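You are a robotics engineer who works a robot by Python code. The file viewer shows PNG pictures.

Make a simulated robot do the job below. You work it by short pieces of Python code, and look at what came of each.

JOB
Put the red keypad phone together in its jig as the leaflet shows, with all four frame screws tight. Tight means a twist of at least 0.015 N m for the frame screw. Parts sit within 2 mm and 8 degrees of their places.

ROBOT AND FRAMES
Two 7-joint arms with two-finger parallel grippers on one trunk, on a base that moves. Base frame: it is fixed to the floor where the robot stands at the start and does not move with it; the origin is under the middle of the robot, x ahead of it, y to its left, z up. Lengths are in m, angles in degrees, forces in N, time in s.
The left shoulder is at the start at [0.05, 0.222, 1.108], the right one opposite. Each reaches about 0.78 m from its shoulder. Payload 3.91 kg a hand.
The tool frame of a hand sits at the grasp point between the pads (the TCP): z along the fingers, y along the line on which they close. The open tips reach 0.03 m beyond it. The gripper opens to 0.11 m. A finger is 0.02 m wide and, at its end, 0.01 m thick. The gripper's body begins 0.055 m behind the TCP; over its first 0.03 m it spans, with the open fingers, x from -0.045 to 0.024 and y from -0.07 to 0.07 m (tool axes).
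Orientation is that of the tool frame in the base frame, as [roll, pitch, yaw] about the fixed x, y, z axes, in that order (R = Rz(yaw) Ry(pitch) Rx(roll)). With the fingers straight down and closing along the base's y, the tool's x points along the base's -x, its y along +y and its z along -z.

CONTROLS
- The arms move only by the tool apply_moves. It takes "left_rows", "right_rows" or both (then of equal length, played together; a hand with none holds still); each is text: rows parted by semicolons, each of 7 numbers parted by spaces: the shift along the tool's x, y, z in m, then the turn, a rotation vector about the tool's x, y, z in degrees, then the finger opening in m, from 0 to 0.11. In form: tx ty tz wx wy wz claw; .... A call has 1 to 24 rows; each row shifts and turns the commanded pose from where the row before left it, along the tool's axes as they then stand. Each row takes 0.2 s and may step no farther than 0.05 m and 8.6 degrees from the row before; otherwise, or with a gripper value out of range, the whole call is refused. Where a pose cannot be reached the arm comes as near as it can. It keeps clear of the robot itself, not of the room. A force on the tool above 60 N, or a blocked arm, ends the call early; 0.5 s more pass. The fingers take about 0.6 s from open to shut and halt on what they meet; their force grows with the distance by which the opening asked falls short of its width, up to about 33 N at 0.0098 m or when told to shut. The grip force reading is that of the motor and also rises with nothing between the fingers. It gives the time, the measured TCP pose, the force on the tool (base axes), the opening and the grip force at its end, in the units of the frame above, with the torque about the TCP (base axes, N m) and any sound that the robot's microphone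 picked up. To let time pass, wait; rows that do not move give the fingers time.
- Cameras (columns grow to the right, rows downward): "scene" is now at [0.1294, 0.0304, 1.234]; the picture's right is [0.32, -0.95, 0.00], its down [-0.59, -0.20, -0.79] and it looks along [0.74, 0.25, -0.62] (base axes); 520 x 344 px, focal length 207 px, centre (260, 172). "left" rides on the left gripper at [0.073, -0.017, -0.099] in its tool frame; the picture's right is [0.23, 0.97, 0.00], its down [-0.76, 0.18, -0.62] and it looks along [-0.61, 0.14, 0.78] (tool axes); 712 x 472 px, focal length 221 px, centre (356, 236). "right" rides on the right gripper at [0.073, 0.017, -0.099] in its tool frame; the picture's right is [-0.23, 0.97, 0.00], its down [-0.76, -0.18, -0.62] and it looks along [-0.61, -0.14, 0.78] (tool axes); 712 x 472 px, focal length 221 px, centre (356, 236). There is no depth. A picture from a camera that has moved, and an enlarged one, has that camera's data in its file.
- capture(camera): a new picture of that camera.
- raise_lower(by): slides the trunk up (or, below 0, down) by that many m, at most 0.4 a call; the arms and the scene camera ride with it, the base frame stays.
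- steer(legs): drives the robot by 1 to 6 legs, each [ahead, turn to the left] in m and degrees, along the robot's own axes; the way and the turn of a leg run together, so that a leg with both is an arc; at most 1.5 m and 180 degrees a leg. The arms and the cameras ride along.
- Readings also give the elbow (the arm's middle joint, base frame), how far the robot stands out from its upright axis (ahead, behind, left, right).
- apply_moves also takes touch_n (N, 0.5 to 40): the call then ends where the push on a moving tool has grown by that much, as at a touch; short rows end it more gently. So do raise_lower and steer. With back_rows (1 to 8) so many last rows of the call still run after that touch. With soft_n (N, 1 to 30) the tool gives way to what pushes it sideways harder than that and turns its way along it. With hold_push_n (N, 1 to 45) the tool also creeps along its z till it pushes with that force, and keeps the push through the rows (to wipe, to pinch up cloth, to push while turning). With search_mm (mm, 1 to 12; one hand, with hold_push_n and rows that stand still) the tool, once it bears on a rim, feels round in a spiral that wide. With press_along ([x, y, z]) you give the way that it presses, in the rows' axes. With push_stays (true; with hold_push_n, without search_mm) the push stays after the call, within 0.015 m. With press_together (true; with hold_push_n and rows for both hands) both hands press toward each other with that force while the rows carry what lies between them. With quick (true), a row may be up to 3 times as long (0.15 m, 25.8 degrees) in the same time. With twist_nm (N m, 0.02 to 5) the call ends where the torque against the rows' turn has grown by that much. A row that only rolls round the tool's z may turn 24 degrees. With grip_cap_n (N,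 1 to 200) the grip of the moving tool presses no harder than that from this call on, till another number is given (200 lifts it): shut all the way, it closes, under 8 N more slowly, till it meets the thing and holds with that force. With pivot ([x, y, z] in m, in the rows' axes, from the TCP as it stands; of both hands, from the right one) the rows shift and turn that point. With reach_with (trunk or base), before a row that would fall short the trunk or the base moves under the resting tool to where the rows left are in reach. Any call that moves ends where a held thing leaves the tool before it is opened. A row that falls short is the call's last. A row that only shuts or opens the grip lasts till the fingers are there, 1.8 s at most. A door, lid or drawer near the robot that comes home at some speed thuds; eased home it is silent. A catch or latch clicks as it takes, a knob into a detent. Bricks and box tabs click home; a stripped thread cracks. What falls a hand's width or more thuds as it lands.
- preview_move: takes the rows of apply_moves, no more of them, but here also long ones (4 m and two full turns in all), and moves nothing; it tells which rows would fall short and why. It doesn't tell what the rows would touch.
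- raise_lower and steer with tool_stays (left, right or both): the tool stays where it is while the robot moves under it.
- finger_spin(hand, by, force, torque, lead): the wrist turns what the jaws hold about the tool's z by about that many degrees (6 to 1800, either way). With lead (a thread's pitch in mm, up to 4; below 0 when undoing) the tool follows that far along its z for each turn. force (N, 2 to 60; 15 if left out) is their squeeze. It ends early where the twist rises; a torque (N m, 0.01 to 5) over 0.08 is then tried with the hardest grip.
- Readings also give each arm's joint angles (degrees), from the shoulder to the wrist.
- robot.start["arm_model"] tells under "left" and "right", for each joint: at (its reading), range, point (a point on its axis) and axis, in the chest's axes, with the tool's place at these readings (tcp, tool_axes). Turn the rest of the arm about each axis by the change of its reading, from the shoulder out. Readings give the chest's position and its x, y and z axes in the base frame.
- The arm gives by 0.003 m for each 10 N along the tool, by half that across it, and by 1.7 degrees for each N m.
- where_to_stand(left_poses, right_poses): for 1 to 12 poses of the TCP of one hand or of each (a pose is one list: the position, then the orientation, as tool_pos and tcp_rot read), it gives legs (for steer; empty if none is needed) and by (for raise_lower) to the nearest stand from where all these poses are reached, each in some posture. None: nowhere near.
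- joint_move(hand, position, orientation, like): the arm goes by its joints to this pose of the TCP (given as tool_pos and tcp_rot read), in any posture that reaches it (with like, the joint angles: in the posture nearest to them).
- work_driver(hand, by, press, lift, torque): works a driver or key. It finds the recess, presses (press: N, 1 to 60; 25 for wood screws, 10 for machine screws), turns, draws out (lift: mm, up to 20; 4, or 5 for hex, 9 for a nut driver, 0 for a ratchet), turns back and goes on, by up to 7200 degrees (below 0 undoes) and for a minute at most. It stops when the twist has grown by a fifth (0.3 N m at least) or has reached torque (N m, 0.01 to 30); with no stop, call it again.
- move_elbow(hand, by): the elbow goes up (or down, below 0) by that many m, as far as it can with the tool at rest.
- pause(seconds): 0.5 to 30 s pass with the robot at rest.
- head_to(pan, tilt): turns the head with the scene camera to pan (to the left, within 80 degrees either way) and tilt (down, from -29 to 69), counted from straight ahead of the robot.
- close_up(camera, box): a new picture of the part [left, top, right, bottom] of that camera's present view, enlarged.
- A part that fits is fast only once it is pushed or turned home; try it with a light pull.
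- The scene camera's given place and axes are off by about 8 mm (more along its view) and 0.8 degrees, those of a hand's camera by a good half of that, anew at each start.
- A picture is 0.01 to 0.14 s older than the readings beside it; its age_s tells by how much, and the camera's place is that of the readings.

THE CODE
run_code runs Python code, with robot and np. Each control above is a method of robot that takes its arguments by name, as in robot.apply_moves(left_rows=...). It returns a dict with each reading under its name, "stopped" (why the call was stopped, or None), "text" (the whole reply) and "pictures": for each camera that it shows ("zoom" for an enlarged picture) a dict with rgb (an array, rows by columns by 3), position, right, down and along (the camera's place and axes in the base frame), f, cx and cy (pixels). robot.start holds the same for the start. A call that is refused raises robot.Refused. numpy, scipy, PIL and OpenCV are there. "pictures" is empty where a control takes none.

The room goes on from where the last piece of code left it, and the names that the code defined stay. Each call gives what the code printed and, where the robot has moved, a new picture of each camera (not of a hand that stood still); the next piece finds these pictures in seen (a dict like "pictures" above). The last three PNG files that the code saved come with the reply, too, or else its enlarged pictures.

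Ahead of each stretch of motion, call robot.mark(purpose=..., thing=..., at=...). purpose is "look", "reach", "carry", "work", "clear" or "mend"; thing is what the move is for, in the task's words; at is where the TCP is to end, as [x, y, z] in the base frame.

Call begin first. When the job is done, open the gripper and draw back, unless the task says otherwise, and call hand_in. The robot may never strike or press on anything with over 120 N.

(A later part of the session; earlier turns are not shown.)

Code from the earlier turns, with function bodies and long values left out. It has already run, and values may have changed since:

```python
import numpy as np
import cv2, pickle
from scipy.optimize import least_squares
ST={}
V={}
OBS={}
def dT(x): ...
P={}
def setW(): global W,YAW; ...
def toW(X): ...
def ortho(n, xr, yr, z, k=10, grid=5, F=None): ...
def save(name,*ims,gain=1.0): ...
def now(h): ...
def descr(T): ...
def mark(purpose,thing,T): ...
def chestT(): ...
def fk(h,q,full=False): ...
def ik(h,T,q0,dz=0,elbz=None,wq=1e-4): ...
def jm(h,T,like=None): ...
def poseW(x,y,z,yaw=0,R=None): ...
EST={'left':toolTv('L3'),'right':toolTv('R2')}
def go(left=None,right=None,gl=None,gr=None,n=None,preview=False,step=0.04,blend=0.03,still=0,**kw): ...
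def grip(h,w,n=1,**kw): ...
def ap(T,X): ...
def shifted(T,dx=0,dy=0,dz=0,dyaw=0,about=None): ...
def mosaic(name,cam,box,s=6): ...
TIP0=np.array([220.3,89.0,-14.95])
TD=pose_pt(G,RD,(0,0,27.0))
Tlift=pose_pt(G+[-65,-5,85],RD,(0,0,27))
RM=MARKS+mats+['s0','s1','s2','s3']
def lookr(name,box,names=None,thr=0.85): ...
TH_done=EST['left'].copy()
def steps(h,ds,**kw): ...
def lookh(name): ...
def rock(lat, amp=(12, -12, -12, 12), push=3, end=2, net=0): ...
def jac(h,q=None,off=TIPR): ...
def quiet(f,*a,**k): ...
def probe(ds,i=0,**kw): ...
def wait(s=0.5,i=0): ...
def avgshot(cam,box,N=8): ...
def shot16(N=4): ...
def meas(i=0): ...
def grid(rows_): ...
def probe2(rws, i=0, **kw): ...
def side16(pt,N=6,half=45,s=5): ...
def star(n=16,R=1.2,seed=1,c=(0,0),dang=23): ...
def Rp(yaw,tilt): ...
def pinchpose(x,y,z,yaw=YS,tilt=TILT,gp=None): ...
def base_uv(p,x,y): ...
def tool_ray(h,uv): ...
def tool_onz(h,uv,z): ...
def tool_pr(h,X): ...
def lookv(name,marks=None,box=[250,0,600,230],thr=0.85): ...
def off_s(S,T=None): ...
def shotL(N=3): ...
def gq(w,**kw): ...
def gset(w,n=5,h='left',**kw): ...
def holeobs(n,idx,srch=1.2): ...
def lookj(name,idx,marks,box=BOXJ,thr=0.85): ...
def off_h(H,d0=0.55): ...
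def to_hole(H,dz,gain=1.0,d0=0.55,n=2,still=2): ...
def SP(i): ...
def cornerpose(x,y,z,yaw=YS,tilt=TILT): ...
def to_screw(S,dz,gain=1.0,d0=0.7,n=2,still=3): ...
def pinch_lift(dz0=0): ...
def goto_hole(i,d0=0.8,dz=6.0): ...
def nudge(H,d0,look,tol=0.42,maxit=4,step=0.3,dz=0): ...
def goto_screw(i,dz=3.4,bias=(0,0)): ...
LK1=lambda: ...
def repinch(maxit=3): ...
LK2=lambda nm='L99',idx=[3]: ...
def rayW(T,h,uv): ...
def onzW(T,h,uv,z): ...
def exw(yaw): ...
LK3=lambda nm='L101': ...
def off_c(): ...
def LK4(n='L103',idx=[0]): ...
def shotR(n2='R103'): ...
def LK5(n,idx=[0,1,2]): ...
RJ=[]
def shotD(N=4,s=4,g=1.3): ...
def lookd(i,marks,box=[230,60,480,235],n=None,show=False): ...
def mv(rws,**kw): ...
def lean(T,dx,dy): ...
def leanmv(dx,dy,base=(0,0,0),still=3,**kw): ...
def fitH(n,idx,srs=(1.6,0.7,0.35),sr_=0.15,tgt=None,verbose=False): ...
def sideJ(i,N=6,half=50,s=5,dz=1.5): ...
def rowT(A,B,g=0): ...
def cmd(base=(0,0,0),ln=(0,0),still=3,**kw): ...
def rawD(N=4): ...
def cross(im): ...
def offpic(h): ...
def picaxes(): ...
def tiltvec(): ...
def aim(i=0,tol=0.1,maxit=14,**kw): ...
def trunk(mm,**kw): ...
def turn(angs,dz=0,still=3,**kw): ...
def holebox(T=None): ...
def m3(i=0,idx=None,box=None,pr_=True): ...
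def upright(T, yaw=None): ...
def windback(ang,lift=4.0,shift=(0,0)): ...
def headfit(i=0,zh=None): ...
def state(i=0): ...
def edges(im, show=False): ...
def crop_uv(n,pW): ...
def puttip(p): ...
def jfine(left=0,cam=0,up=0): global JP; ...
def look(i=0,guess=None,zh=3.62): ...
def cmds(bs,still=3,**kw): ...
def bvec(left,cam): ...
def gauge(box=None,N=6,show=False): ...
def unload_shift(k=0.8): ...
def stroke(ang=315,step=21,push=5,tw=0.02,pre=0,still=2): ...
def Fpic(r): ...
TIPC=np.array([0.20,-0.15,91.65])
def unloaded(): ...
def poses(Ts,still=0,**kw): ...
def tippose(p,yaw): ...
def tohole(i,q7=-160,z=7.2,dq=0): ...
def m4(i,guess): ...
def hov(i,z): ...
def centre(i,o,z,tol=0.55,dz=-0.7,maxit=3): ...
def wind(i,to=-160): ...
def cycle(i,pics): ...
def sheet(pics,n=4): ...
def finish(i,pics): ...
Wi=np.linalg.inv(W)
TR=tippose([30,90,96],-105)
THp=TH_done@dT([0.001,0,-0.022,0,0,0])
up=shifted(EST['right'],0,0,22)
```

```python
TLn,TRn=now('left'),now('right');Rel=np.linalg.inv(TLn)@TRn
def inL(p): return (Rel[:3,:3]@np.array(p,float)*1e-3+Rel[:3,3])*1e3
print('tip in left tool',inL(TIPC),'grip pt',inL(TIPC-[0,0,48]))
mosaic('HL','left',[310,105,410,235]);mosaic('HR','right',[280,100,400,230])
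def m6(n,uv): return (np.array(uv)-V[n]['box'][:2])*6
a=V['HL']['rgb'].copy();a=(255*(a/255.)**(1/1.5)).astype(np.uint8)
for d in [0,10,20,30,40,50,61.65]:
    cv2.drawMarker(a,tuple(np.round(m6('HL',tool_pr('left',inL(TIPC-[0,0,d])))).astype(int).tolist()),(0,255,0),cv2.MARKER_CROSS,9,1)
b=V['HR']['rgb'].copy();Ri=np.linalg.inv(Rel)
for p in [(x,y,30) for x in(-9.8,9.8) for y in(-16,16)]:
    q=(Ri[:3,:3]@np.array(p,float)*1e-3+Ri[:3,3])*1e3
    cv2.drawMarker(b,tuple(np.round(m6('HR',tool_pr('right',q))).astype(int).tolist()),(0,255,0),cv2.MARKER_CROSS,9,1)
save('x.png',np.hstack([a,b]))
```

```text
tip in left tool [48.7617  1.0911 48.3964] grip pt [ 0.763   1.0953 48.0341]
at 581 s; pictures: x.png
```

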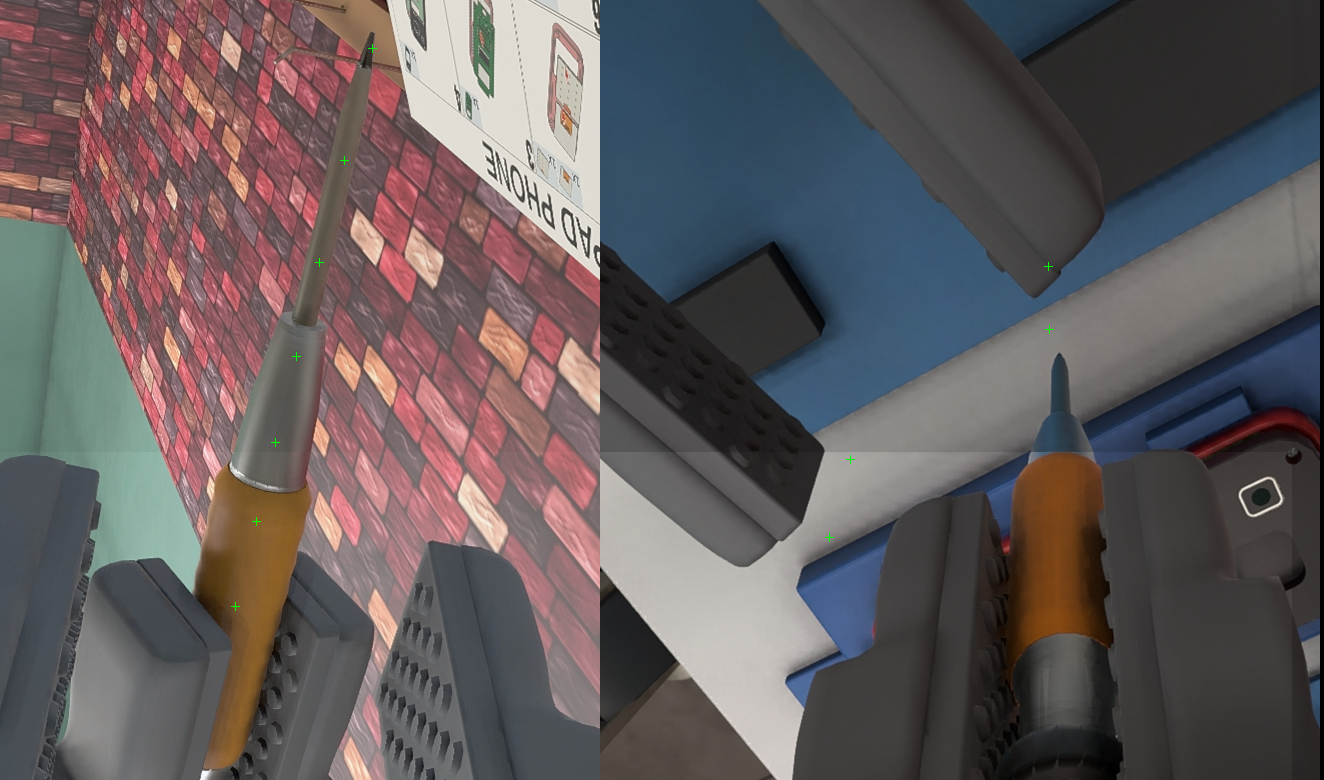

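```python
def res(x):
    R2=Rel.copy();R2[:3,3]+=x[:3]*1e-3;Ri=np.linalg.inv(R2);f=lambda T,p:(T[:3,:3]@np.array(p,float)*1e-3+T[:3,3])*1e3
    r=[(m6('HL',tool_pr('left',f(R2,TIPC)))-[372,32])/2,(m6('HL',tool_pr('left',f(R2,TIPC-[0,0,x[3]])))-[268,477])/3]
    for p,q in OB: r.append((m6('HR',tool_pr('right',f(Ri,(p[0]*x[4],p[1]*(16.05+x[5]),30))))-q)/3)
    return np.concatenate(r+[[(x[3]-43)/3,(x[4]-9.8)/.5,(x[5]-.8)/.7]])
Ri=np.linalg.inv(Rel)
for p in [(x,y,30) for x in(-9.8,9.8) for y in(-16,16)]: print(p,m6('HR',tool_pr('right',(Ri[:3,:3]@np.array(p,float)*1e-3+Ri[:3,3])*1e3))+[600,0])
```

```text
(-9.8, -16, 30) [829.2397 536.5309]
(-9.8, 16, 30) [1049.1574  328.6131]
(9.8, -16, 30) [849.917  459.3133]
(9.8, 16, 30) [1048.2553  266.3254]
at 581 s; pictures: none, as the robot has not moved
```

```python
OB=[((-1,-1),(203,526)),((1,-1),(223,447)),((-1,1),(435,296))]
s=least_squares(res,[0,0,0,43,9.8,.8]);print(s.x,np.round(s.fun,1))
gp=inL(TIPC-[0,0,48])+s.x[:3];print('grip point in left tool',gp)
```

```text
[ 0.7435 -0.0531  3.1389 46.4608  9.7017  0.9377] [-0.3  0.3 -1.4 -0.5 -1.  -0.3  0.1  0.6 -0.2  0.9  1.2 -0.2  0.2]
grip point in left tool [ 1.5065  1.0422 51.173 ]
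at 581 s; pictures: none, as the robot has not moved
```

```python
EST['left']=now('left');T=EST['left']@dT([0.0015,0.001,0.0249,0,0,0])
mark('reach','screwdriver',T)
r=go(left=[T],gl=0.026,n=4)
mosaic('HL','left',[310,105,410,235]);mosaic('HR','right',[280,100,420,230])
a=(255*(V['HL']['rgb']/255.)**(1/1.5)).astype(np.uint8).copy()
for d in [0,46.5]: cv2.drawMarker(a,tuple(np.round(m6('HL',tool_pr('left',[48-d,0,26.3]))).astype(int).tolist()),(0,255,0),cv2.MARKER_CROSS,9,1)
save('x.png',np.hstack([a,(255*(V['HR']['rgb']/255.)**(1/1.5)).astype(np.uint8)]))
```

```text
t 582.2 stopped: None
left [ 24.73 114.57 142.32] [111.75 -89.7  173.25] F [0.3, -1.0, 0.1] Tq [0.0, -0.03, -0.04] w 0.0259 gf 0.0 q [67.5, 57.5, -93.3, 109.9, 21.9, 24.2, 45.7]
  > left joints allow a turn about the tool's z of: [290.0, -160.0]
at 582 s; pictures: scene, left, x.png
```

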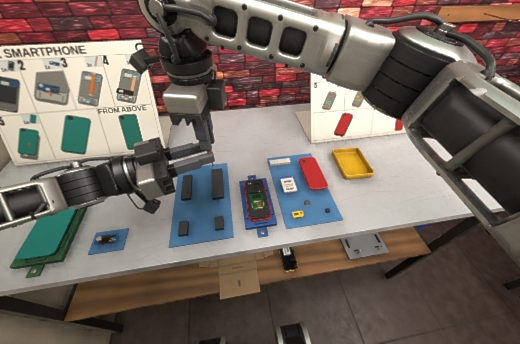

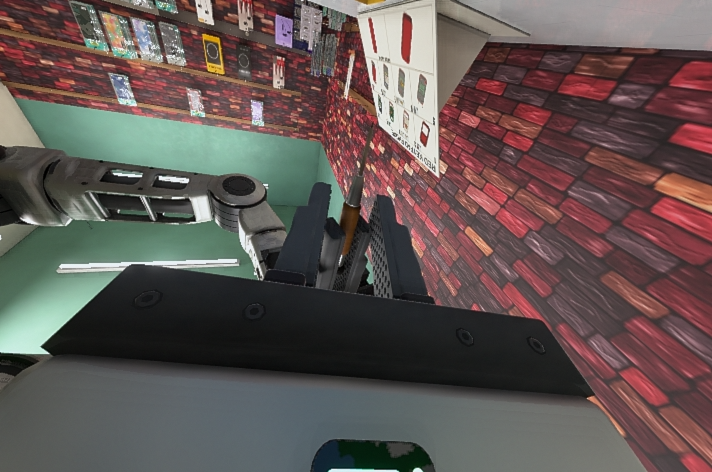

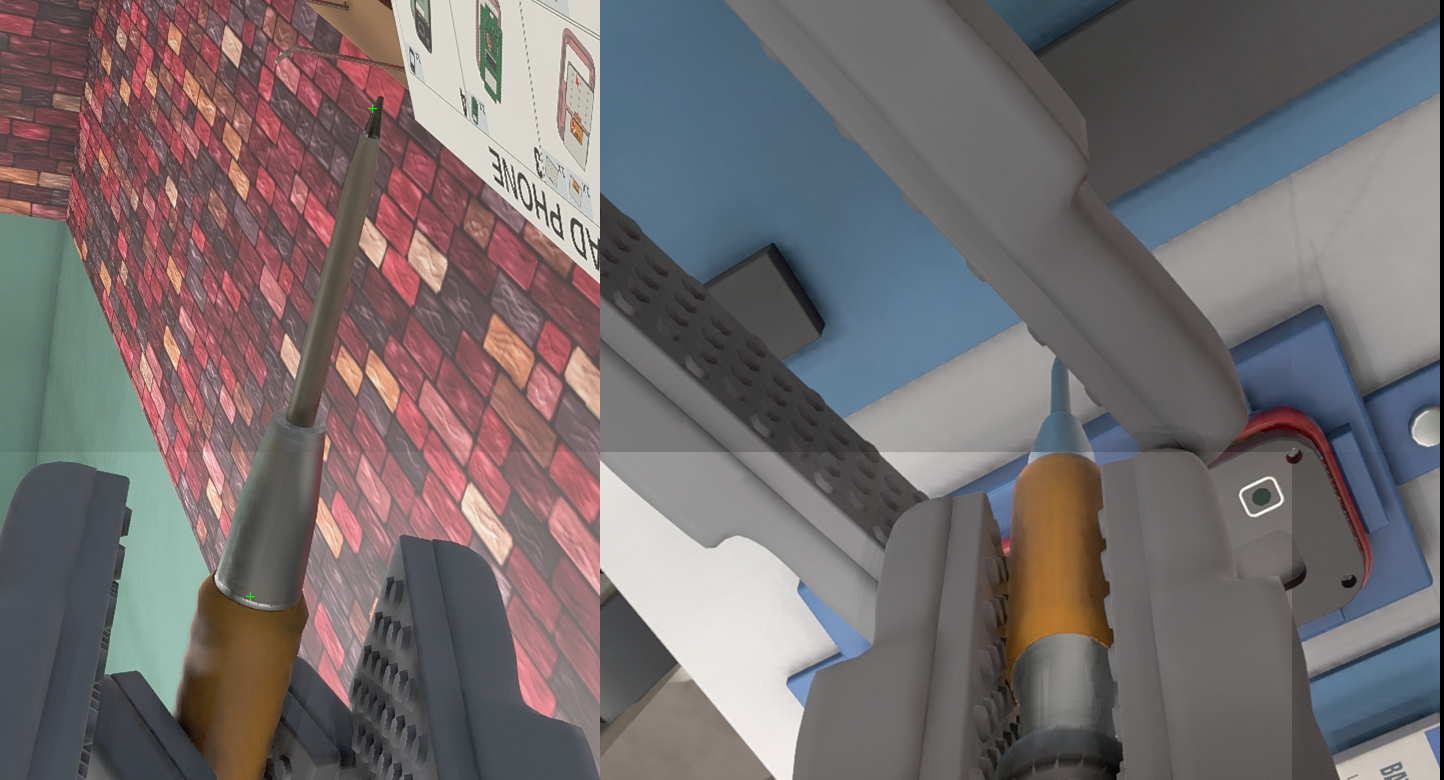

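```python
r=grip('left',0.0,n=1,grip_cap_n=18)
r=gset(0.0,n=2,h='left');print(r['right_wrist_force'],r['right_torque'])
```

```text
t 583.5 stopped: None
left [ 25.31 114.66 142.29] [109.67 -89.71 175.41] F [0.2, 0.1, 0.7] Tq [-0.03, 0.0, 0.02] w 0.011 gf 16.9 q [67.5, 57.5, -93.3, 109.9, 21.9, 24.2, 45.7]
  > left joints allow a turn about the tool's z of: [290.0, -160.0]
ask 0.0 t 584.0 w 0.011 gf 16.3 F [0.22, 0.37, -0.25] None
[-0.4, 0.2, -1.3] [-0.04, -0.02, -0.03]
at 584 s; pictures: scene, left
```

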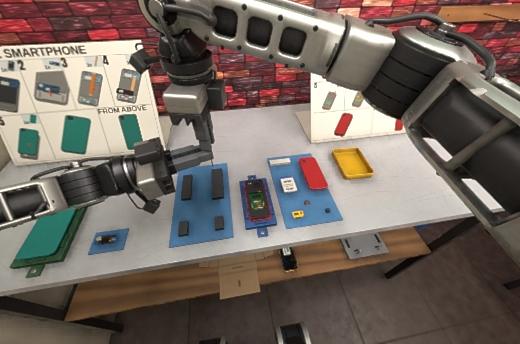

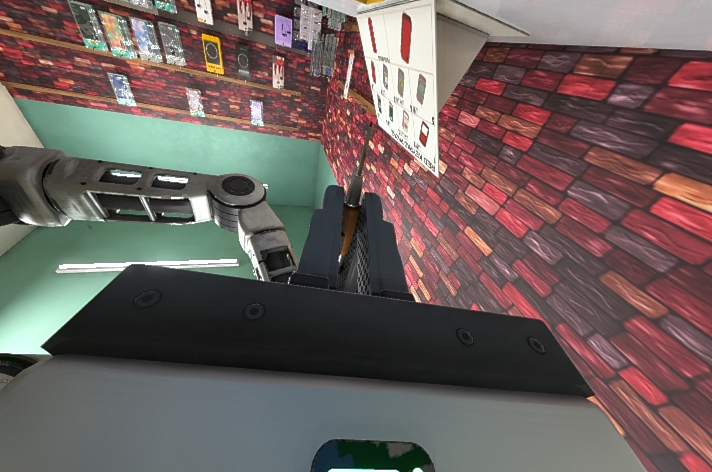

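```python
EST['right']=now('right');A=EST['right']@dT([-0.035,0,-0.006,0,0,0]);B=poseW(-55,-89.5,62,-90)
mark('clear','screwdriver',A)
r=grip('right',0.027,n=1)
go(right=[A,B],gr=0.027,preview=True)
mark('reach','SIM card',B)
r=go(right=[A,B],gr=0.027,blend=0.025)
print(r['left_grip_width'])
```

```text
t 584.6 stopped: None
right [ 32.48  90.28 187.21] [   0.25    0.04 -104.97] F [-0.4, 0.6, 0.8] Tq [-0.02, -0.01, 0.0] w 0.0271 gf 0.1 q [92.8, 4.4, -78.8, 77.9, -89.8, 101.8, -2.7]
  > right joints allow a turn about the tool's z of: [170.0, -170.0]
10 rows: every row is in reach
t 587.0 stopped: None
right [-53.62 -91.94  61.38] [ -0.02   0.37 -89.94] F [-0.5, -0.5, -0.5] Tq [0.02, -0.04, 0.01] w 0.0271 gf 0.0 q [81.2, 45.1, -88.2, 120.2, -97.3, 89.0, -16.6]
  > right joints allow a turn about the tool's z of: [190.0, -150.0]
0.011
at 587 s; pictures: scene, right, left
```

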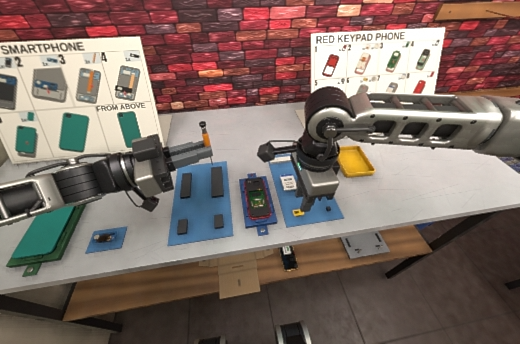

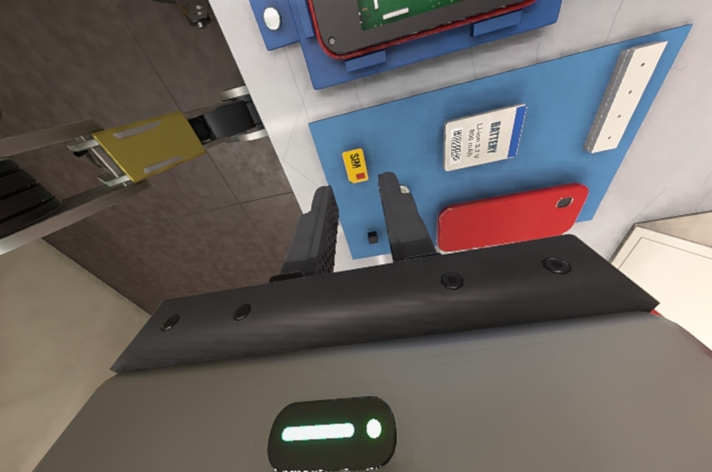

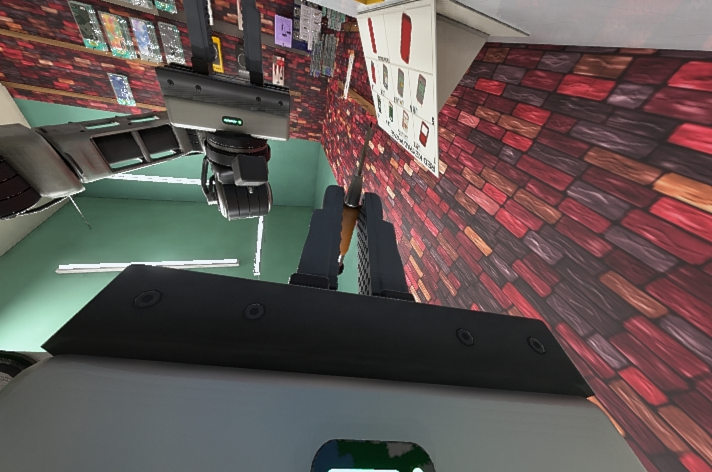

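```python
q0=np.array(ST['left_joint angles']);q1,e,_=ik('left',Tlift,np.array([82.9,16.2,-77.5,66.7,74.3,-94,145.3]));print(q0,q1,e,ST['chest position'])
for s in np.linspace(0,1,9):
    T=chestT()@fk('left',q0+(q1-q0)*s)
    print(np.round(toW(T[:3,3])),'tip',np.round(toW(ap(T,[49,0,27]))),'cap',np.round(toW(ap(T,[-75,0,27]))),'cam',np.round(toW(ap(T,[73,-17,-99]))))
```

```text
[ 68.8  57.9 -93.5 110.7  21.9  23.6  46.7] [ 82.4296  16.2001 -77.6711  66.7866  73.9813 -93.3849 145.4664] 3.303810253912027e-07 [0.2762, 0.0419, 1.1115]
[ 24. 114. 144.] tip [31. 88. 95.] cap [ 31.  88. 219.] cam [-18. 205.  70.]
[ 91. 113. 133.] tip [89. 88. 82.] cap [124.  91. 202.] cam [ 10. 191.  79.]
[145. 119. 122.] tip [136.  91.  74.] cap [201. 109. 178.] cam [ 37. 172.  93.]
[185. 127. 110.] tip [170.  94.  67.] cap [254. 136. 149.] cam [ 63. 150. 113.]
[208. 136.  99.] tip [192.  96.  63.] cap [279. 166. 117.] cam [ 89. 127. 134.]
[214. 141.  90.] tip [201.  96.  60.] cap [277. 190.  87.] cam [114. 106. 155.]
[204. 142.  85.] tip [198.  93.  59.] cap [249. 206.  66.] cam [137.  87. 173.]
[181. 139.  86.] tip [182.  89.  62.] cap [202. 211.  59.] cam [153.  72. 187.]
[148. 132.  97.] tip [155.  84.  70.] cap [144. 207.  71.] cam [161.  59. 197.]
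at 587 s; pictures: none, as the robot has not moved
```

```python
p=robot.capture(camera='scene')['pictures']['scene']
def sray(p,u,v):
    d=np.array(p['along'])+np.array(p['right'])*(u-p['cx'])/p['f']+np.array(p['down'])*(v-p['cy'])/p['f'];o=toW(np.array(p['position']));d=W[:3,:3].T@d;return o,d/np.linalg.norm(d)
def sonz(p,u,v,z): o,d=sray(p,u,v);return o+d*(z-o[2])/d[2]
z=robot.close_up(camera='scene',box=[0,20,240,180])['pictures']['zoom'];save('x.png',cv2.resize(z['rgb'],None,fx=2,fy=2,interpolation=cv2.INTER_CUBIC));ZS=z
z2=robot.close_up(camera='scene',box=[305,22,450,118])['pictures']['zoom'];save('y.png',cv2.resize(z2['rgb'],None,fx=2.5,fy=2.5,interpolation=cv2.INTER_CUBIC))
print([k for k in V],z['rgb'].shape)
```

```text
['R1', 'L1', 'S1', 'Lf1', 'Lf1b', 'L2', 'R2', 'L3', 'L4', 'L5', 'R5', 'L6', 'L7', 'L8', 'L9', 'R9', 'L10', 'L11', 'L12', 'R12', 'L13', 'L14', 'L15', 'L16', 'L17', 'L18', 'L19', 'R19', 'L20', 'L21', 'L21b', 'L21w', 'R21', 'L22', 'L23', 'L24', 'L25', 'L26', 'R26', 'L27', 'L28', 'R28', 'L29', 'L30', 'L31', 'L32', 'S32', 'R33', 'S33', 'R34', 'S34', 'L34', 'R35', 'L36', 'R36', 'R37', 'L37', 'R38', 'L38', 'R39', 'L39', 'R40', 'L40', 'R41', 'L41', 'R42', 'L42', 'R43', 'L43', 'R44', 'L44', 'R45', 'L45', 'R46', 'L46', 'R47', 'L47', 'R48', 'L48', 'R49', 'L49', 'R50', 'L50', 'R51', 'L51', 'R52', 'L52', 'R60', 'L60', 'R61', 'L61', 'R62', 'L62', 'L63', 'L64', 'L70', 'L71', 'L72', 'L73', 'L74', 'L75', 'L76', 'L77', 'L78', 'L79', 'L80', 'L81', 'L82', 'L83', 'L84', 'L85', 'L86', 'L87', 'L88', 'L89', 'L90', 'L91', 'L92', 'L93', 'L94', 'L95', 'L96', 'L97', 'L98', 'L99', 'L100', 'L101', 'L102', 'R102', 'L103', 'R103', 'L104', 'L105', 'L106', 'L107', 'L108', 'L109', 'L110', 'L111', 'L112', 'L113', 'R110', 'LS', 'D229', 'D230', 'D231', 'D232', 'HL', 'HR'] (344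, 520, 3)
at 587 s; pictures: x.png, y.png
```

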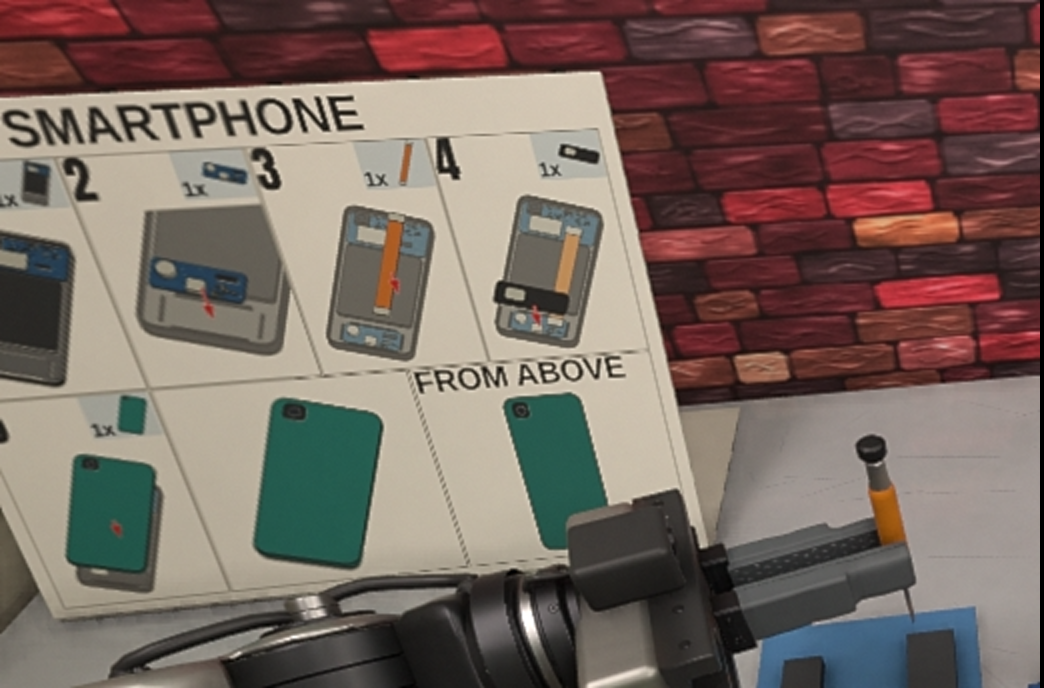

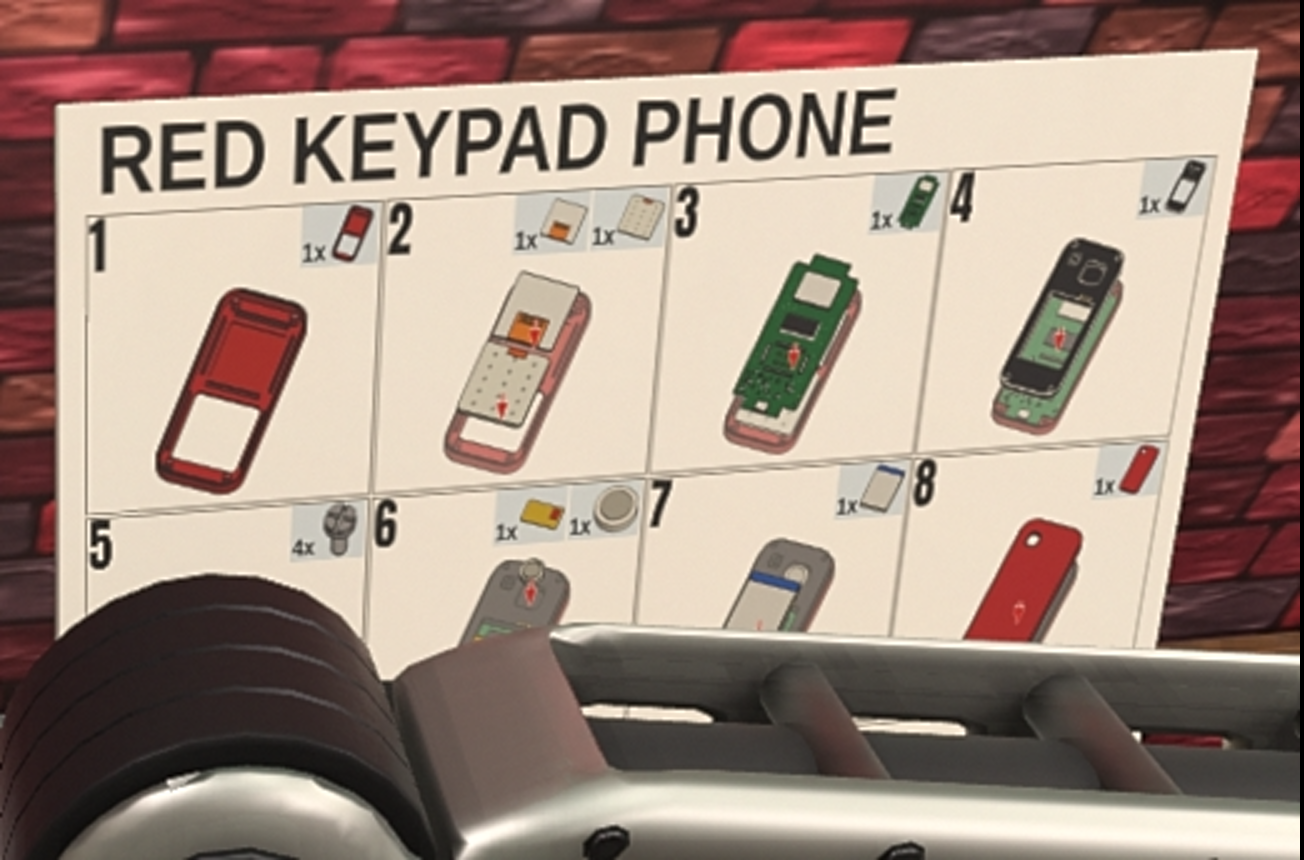

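```python
a=sonz(ZS,57/2,620/2,-19);b=sonz(ZS,712/2,562/2,-19);c=sonz(ZS,738/2,408/2,-19);print(a,b,c)
o,d=sray(ZS,603/2,72/2);s=(b[1]-o[1])/d[1];print('top right',o+s*d)
for dx in[0,-30]:
    T1=shifted(Tlift,dx,-10*(dx!=0),0);q1,e,_=ik('left',T1,q1);print(np.round(q1,1),e)
    for s in np.linspace(0.375,0.875,5):
        T=chestT()@fk('left',q0+(q1-q0)*s);print('  ',np.round(toW(T[:3,3])),'cap',np.round(toW(ap(T,[-62,0,27]))))
```

```text
[228.907  668.3946 -19.    ] [216.5972 250.4146 -19.    ] [413.5002 255.0865 -19.    ]
top right [372.704  250.4146 237.9321]
[ 82.4  16.2 -77.7  66.8  74.  -93.4 145.5] 3.7548141824535237e-13
   [185. 127. 110.] cap [245. 132. 140.]
   [208. 136.  99.] cap [270. 158. 111.]
   [214. 141.  90.] cap [269. 180.  84.]
   [204. 142.  85.] cap [243. 194.  65.]
   [181. 139.  86.] cap [200. 198.  60.]
[ 81.4  18.5 -77.6  76.2  74.1 -94.9 152.2] 7.315840039429757e-06
   [166. 117. 111.] cap [228. 121. 138.]
   [184. 122.  99.] cap [248. 144. 107.]
   [187. 126.  89.] cap [242. 164.  80.]
   [175. 127.  84.] cap [214. 177.  61.]
   [151. 125.  86.] cap [169. 184.  57.]
at 587 s; pictures: none, as the robot has not moved
```

```python
mark('carry','screwdriver (back to its place)',TD)
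q1,e,_=ik('left',Tlift,np.array([82.9,16.2,-77.5,66.7,74.3,-94,145.3]))
r=jm('left',Tlift,q1);EST['left']=now('left')
if not r['stopped'] and r['left_grip_width']>0.009:
    r=go(left=[shifted(TD,-8,0,35),shifted(TD,0,0,6)],gl=0,blend=0.03)
```

```text
t 591.3 stopped: None
left [148.27 130.99  95.67] [-5.99 -0.24 95.64] F [0.3, -0.8, 0.3] Tq [0.03, 0.02, 0.01] w 0.011 gf 16.3 q [84.1, 16.3, -79.9, 66.7, 76.2, -92.4, 146.2]
t 592.7 stopped: None
left [212.42 137.52  19.88] [-5.87 -0.48 95.03] F [0.0, -0.4, -0.4] Tq [0.02, -0.01, 0.02] w 0.011 gf 16.6 q [79.5, 0.8, -80.3, 29.2, 72.8, -80.8, 124.9]
  > left joints allow a turn about the tool's z of: [290.0, -50.0]
at 593 s; pictures: scene, left
```

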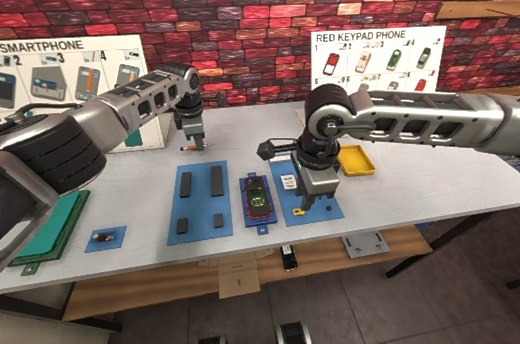

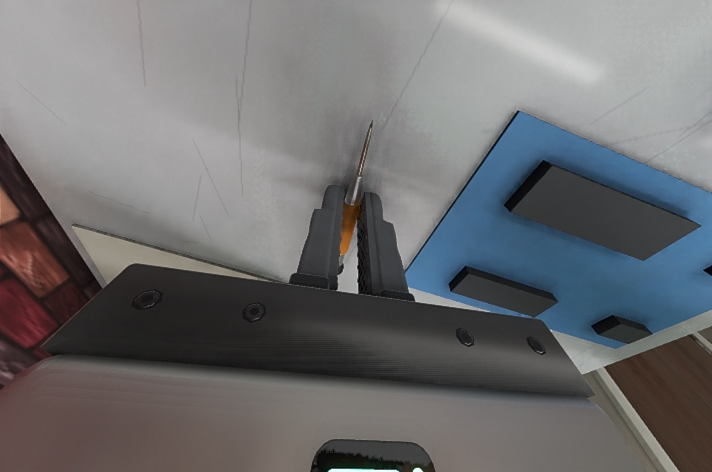

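```python
r=steps('left',[(0,0,-4),(0,0,-3),(0,0,-2.5),(0,0,-2)],touch_n=1.5)
if r['stopped']:
    r=gset(0.0175,n=3,h='left')
z=robot.close_up(camera='left',box=[290,100,430,280])['pictures']['zoom'];save('x.png',z['rgb'])
```

```text
t 594.0 stopped: stopped in row 4 (left hand): the force on the tool changed by as much as was asked; the commanded pose now lies on the row's line, as far along as the tool got
left [211.36 138.96  11.44] [-5.99 -0.38 95.05] F [0.8, 0.0, 0.8] Tq [-0.02, 0.02, 0.01] w 0.011 gf 16.7 q [78.7, 0.5, -80.2, 28.4, 72.4, -79.9, 124.5]
  > left joints allow a turn about the tool's z of: [290.0, -50.0]
  > stopped in row 4 (left hand): the force on the tool changed by as much as was asked; the commanded pose now lies on the row's line, as far along as the tool got
ask 0.0175 t 595.0 w 0.0177 gf 0.1 F [0.38, 0.28, 0.73] None
at 595 s; pictures: scene, left, x.png
```

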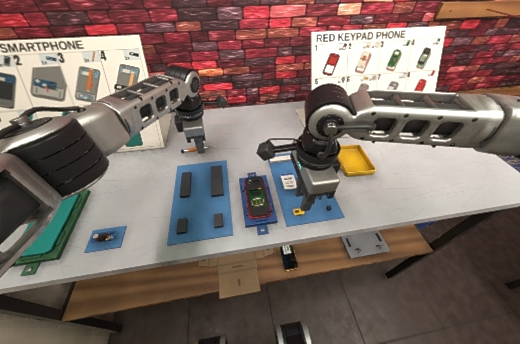

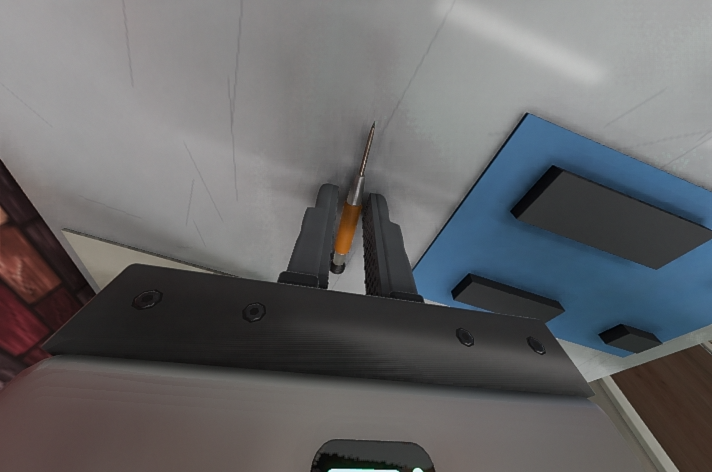

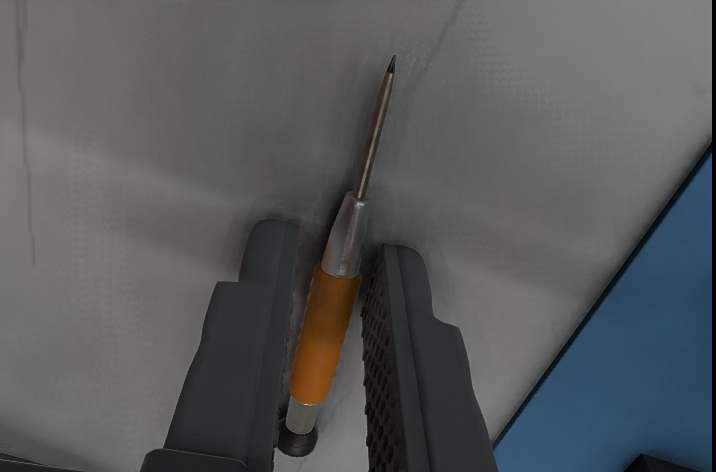

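```python
EST['left']=now('left');A=EST['left']@dT([0,0,-0.035,0,0,0]);B=poseW(70,205,105,15)
go(left=[A,B],gl=0.03,preview=True)
mark('clear','screwdriver',B)
r=go(left=[A,B],gl=lambda s:0.0175 if s<0.25 else 0.03,blend=0.02)
print(RM,RJ,[k for k in P][:200])
```

```text
18 rows: every row is in reach
t 598.7 stopped: None
left [ 71.32 204.22 105.2 ] [-0.02 -0.21 14.99] F [-0.9, 0.4, 0.1] Tq [0.02, -0.03, -0.03] w 0.0298 gf 0.0 q [83.2, 35.4, -78.9, 91.6, 84.4, -97.2, 71.7]
  > left joints allow a turn about the tool's z of: [240.0, -100.0]
['j0', 'j1', 'j2', 'j3', 'j4', 'j5', 'j6', 'j7', 'j8', 'j9', 'j10', 'j11', 'j12', 'j13', 'j14', 'sm0', 'sm1', 'ba0', 'ba1', 'ba2', 'ba3', 'ba4', 'mLNL', 'mLNR', 'mLFR', 'mLFL', 'mRNL', 'mRNR', 'mRFL', 'mRFR', 's0', 's1', 's2', 's3'] ['r0', 'r1', 'r2', 'r3', 'r4', 'r5', 'r6', 'r7', 'r8', 'r9', 'r10', 'r11', 'r12', 'r13', 'r14'] ['k40', 'k30', 'k20', 'k10', 'k00', 'k41', 'k31', 'k21', 'k11', 'k01', 'k42', 'k32', 'k22', 'k12', 'k02', 'bNL', 'bNR', 'bFL', 'bFR', 'fNL', 'fNR', 'fFR', 's0', 's1', 's2', 's3', 'mLNL', 'mLNR', 'mLFR', 'mLFL', 'mRNL', 'mRNR', 'mRFL', 'mRFR', 'dtNL', 'dtNR', 'dtFL', 'dtFR', 'shNL', 'shNR', 'shFR', 'shFL', 'simr', 'coin', 'btFL', 'btFR', 'tip', 'j0', 'j1', 'j2', 'j3', 'j4', 'j5', 'j6', 'j7', 'j8', 'j9', 'j10', 'j11', 'j12', 'j13', 'j14', 'sm0', 'sm1', 'ba0', 'ba1', 'ba2', 'ba3', 'ba4', 'h0', 'h1', 'h2', 'g0', 'g1', 'g2', 'g3', 'g4', 'g5', 'g6', 'g7', 'g8', 'g9', 'g10', 'g11', 'g12', 't1', 't2', 't3', 'u0', 'u1', 'u2', 'u3', 'u4', 'u5', 'u6', 'u7', 'u8', 'v0', 'v1', 'v2', 'v3', 'v4', 'v5', 'v6', 'v7', 'v8', 'v9', 'v10', 'v11', 'v12', 'H0', 'H1', 'w0', 'w1', 'w2', 'w3', 'w4', 'w5', 'w6', 'w7', 'H3', 'H2', 'n0', 'n1', 'n2', 'n3', 'n4', 'n5', 'n6', 'n7', 'n8', 'n9', 'n10', 'q0', 'q1', 'q2', 'q3', 'q4', 'q5', 'q6',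 'q7', 'q8', 'q9', 'q10', 'z0', 'z1', 'z2', 'z3', 'z4', 'z5', 'z6', 'z7', 'z8', 'z9', 'z10', 'c1', 'k1', 'k2', 'k3', 'k4', 'f0', 'f1', 'f2', 'f3', 'f4', 'f5', 'f6', 'f7', 'f8', 'f9', 'e0', 'e1', 'e2', 'e3', 'e4', 'r0', 'r1', 'r2', 'r3', 'r4', 'r5', 'r6', 'r7', 'r8', 'r9', 'r10', 'r11', 'r12', 'r13', 'r14']
at 599 s; pictures: scene, left
```

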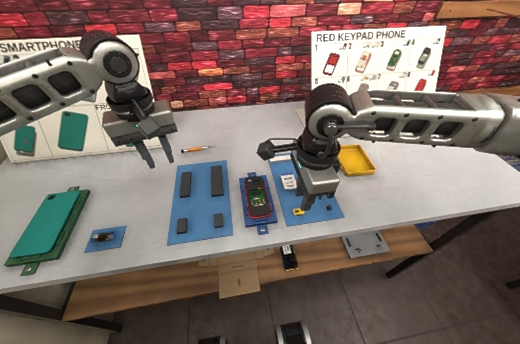

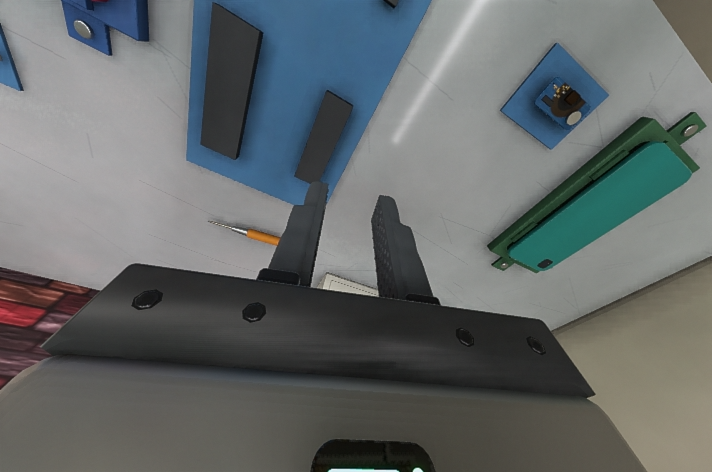

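```python
lookr('R200',[255,0,700,262],names=RM+RJ)
print([k[1] for k in OBS if k[0]=='R200'])
a=ortho('R200',(-70,-40),(-108,-72),-5.95,k=22);b=ortho('R200',(-40,-10),(-140,-104),-12.8,k=22)
save('x.png',np.hstack([a,b]));save('y.png',cv2.resize(V['R200']['rgb'],None,fx=0.55,fy=0.55,interpolation=cv2.INTER_AREA))
```

```text
R200 15 pts rms 2.20 corr [-1.23 -1.12 -0.75] [-0.02 -0.01 -0.12] tool [-54.6  -92.8   62.18] [ -0.06   0.33 -89.9 ]
R200 14 pts rms 0.92 corr [-1.25 -1.1  -0.82] [ 0.01  0.   -0.14] tool [-54.58 -92.82  62.25] [ -0.09   0.34 -89.88]
['j1', 'j5', 'j9', 'sm0', 'sm1', 'ba0', 'ba1', 'ba2', 'ba3', 'ba4', 'mRNR', 'mRFR', 'r11', 'r12']
at 599 s; pictures: x.png, y.png
```

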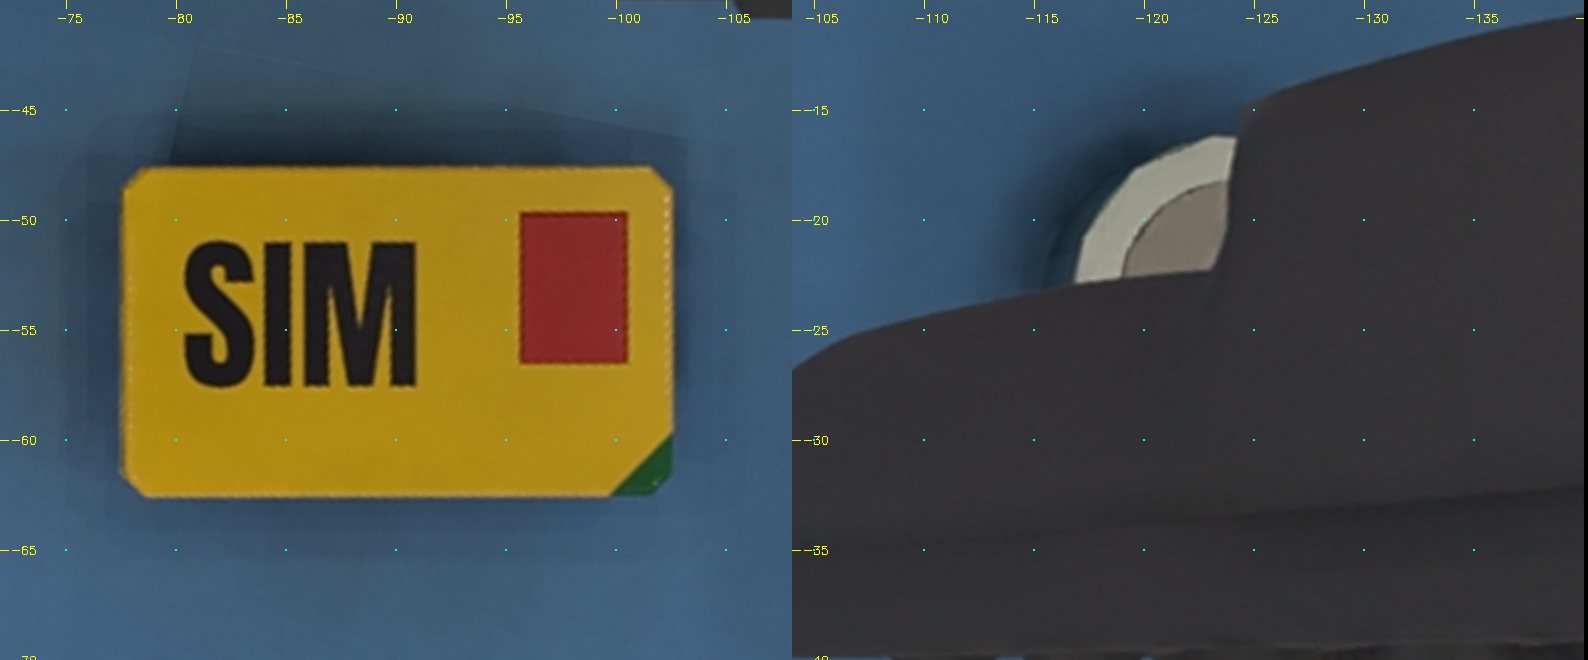

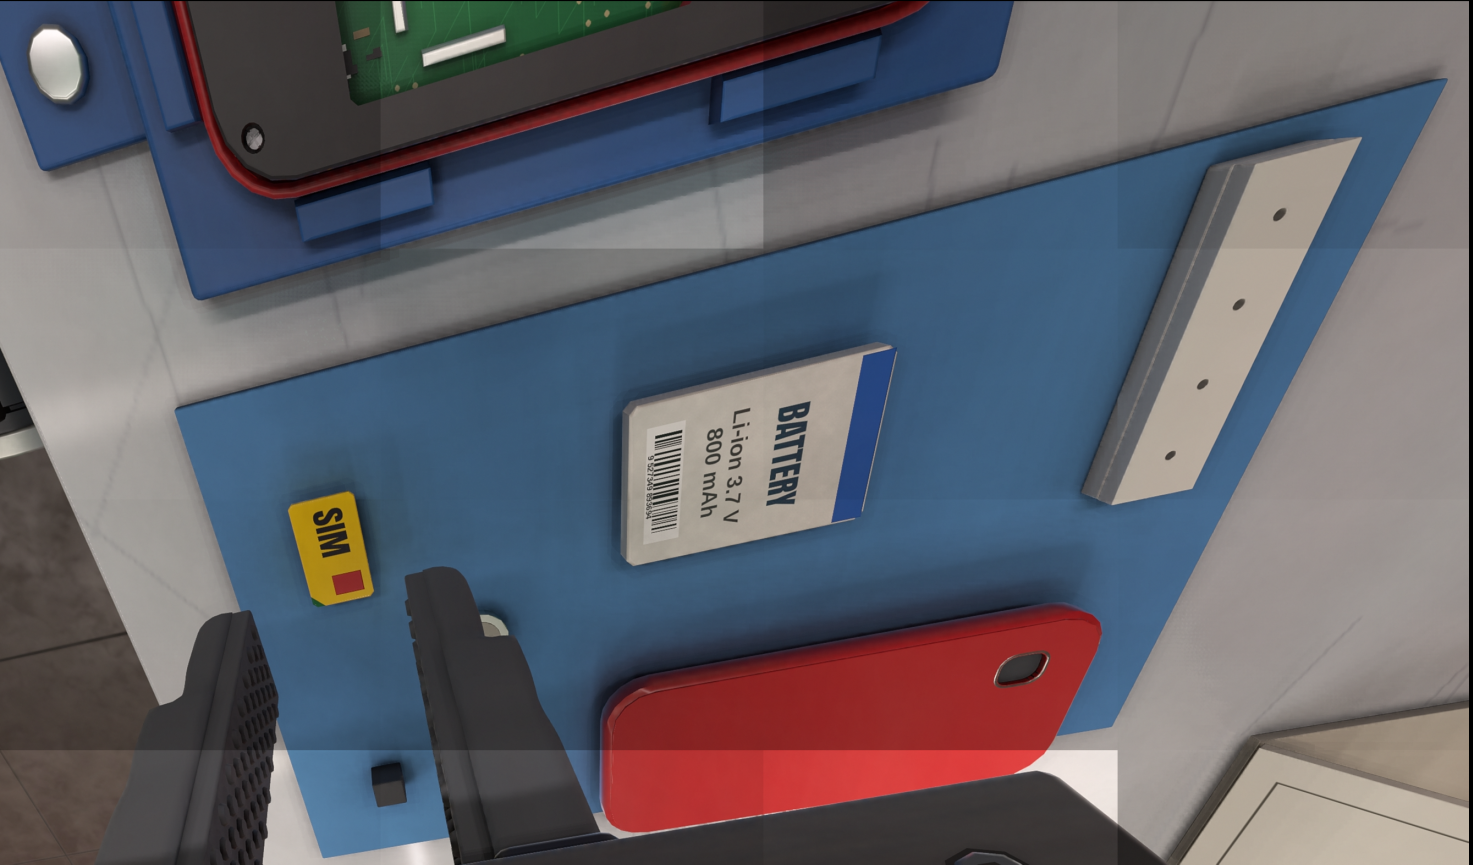

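```python
SIM0=poseW(-55.1,-90.2,-5.95,R=np.eye(3))
T=poseW(-55.1,-90.2,22.3,-90);mark('reach','SIM card',T)
r=go(right=[shifted(T,0,0,12),T],gr=0.023,n=6,blend=0.01)
lookr('R201',[230,0,712,262],names=RM+RJ)
print('tips',[np.round(toW(ap(EST['right'],[0,s*11.5,30])),2) for s in(-1,1)])
save('x.png',V['R201']['rgb'][700:1500,300:1300])
```

```text
t 600.4 stopped: None
right [-54.66 -89.45  22.77] [ -0.21   0.26 -89.97] F [-0.8, 0.6, 0.0] Tq [0.0, 0.02, 0.02] w 0.0233 gf 0.2 q [77.2, 44.4, -90.7, 118.8, -102.4, 85.7, -16.6]
  > right joints allow a turn about the tool's z of: [190.0, -150.0]
R201 14 pts rms 2.50 corr [-1.88 -0.79 -0.13] [-0.17  0.18 -0.11] tool [-55.45 -91.33  22.9 ] [ -0.04   0.44 -89.87]
R201 13 pts rms 0.97 corr [-1.86 -0.77 -0.25] [-0.1   0.13 -0.11] tool [-55.43 -91.31  23.02] [ -0.11   0.39 -89.86]
tips [array([-66.99, -91.13,  -6.96]), array([-43.99, -91.07,  -7.  ])]
at 600 s; pictures: scene, right, x.png
```

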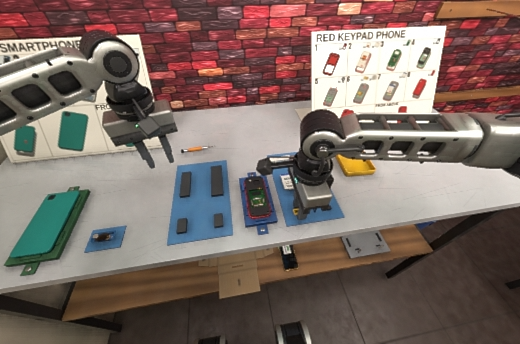

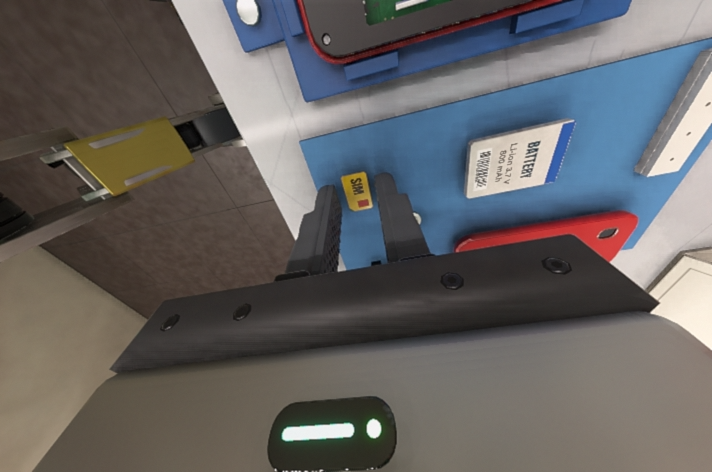

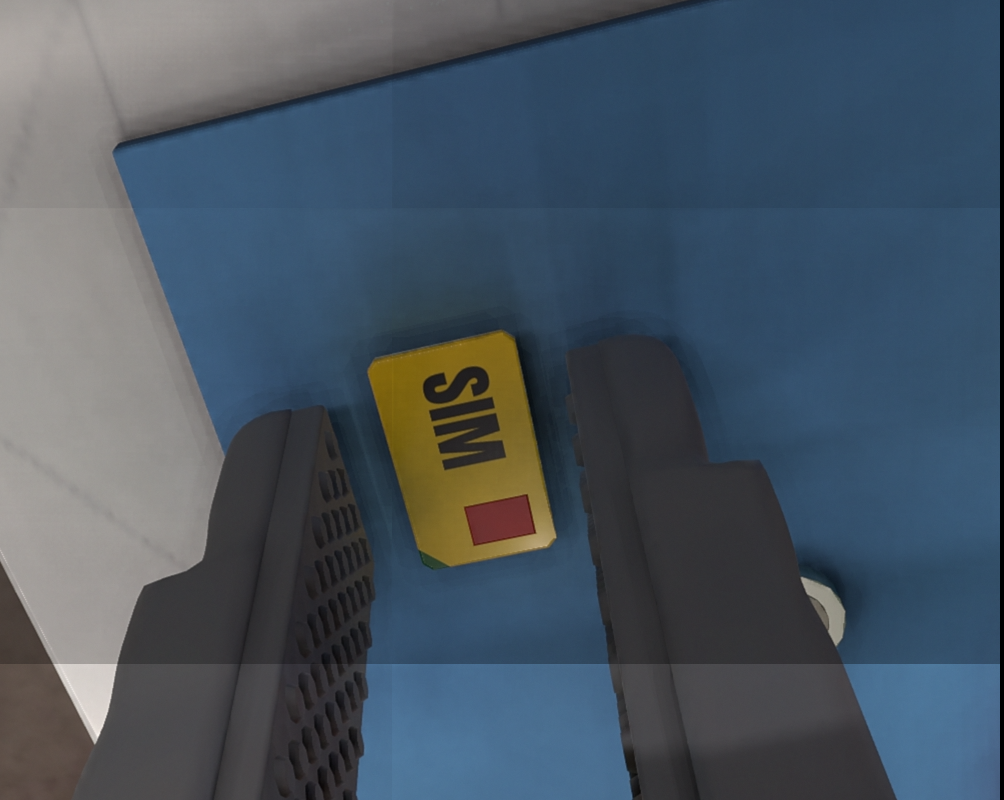

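```python
r=steps('right',[(0.2,0.9,-1.0)])
r=grip('right',0.0,n=1,grip_cap_n=7)
lookr('R202',[230,0,712,262],names=RM+RJ)
print('tips',[np.round(toW(ap(EST['right'],[0,s*7.5,30])),2) for s in(-1,1)])
save('x.png',np.hstack([cv2.resize(V['R202']['rgb'][950:1350,500:1000],(825,660)),ortho('R202',(-70,-40),(-108,-72),-5.95,k=22)]))
```

```text
t 600.8 stopped: None
right [-55.11 -87.74  22.16] [ -0.09   0.32 -90.02] F [0.2, 0.0, 0.4] Tq [0.01, 0.01, -0.01] w 0.0233 gf 0.0 q [77.1, 44.1, -90.8, 118.6, -102.5, 85.7, -16.5]
  > right joints allow a turn about the tool's z of: [190.0, -150.0]
t 601.8 stopped: None
right [-53.99 -89.34  21.44] [ -0.18  -0.04 -90.07] F [-0.5, 0.0, 0.2] Tq [0.0, 0.0, 0.03] w 0.0143 gf 9.2 q [77.2, 43.8, -90.9, 118.5, -102.6, 86.0, -16.3]
  > right joints allow a turn about the tool's z of: [190.0, -150.0]
R202 12 pts rms 2.56 corr [-0.63 -1.34  0.02] [-0.13  0.23 -0.21] tool [-55.34 -89.97  21.42] [ -0.05   0.2  -89.87]
R202 11 pts rms 1.00 corr [-0.59 -1.33 -0.16] [-0.03  0.14 -0.22] tool [-55.32 -89.93  21.61] [ -0.14   0.11 -89.86]
tips [array([-62.89, -89.89,  -8.37]), array([-47.89, -89.85,  -8.41])]
at 602 s; pictures: scene, right, x.png
```

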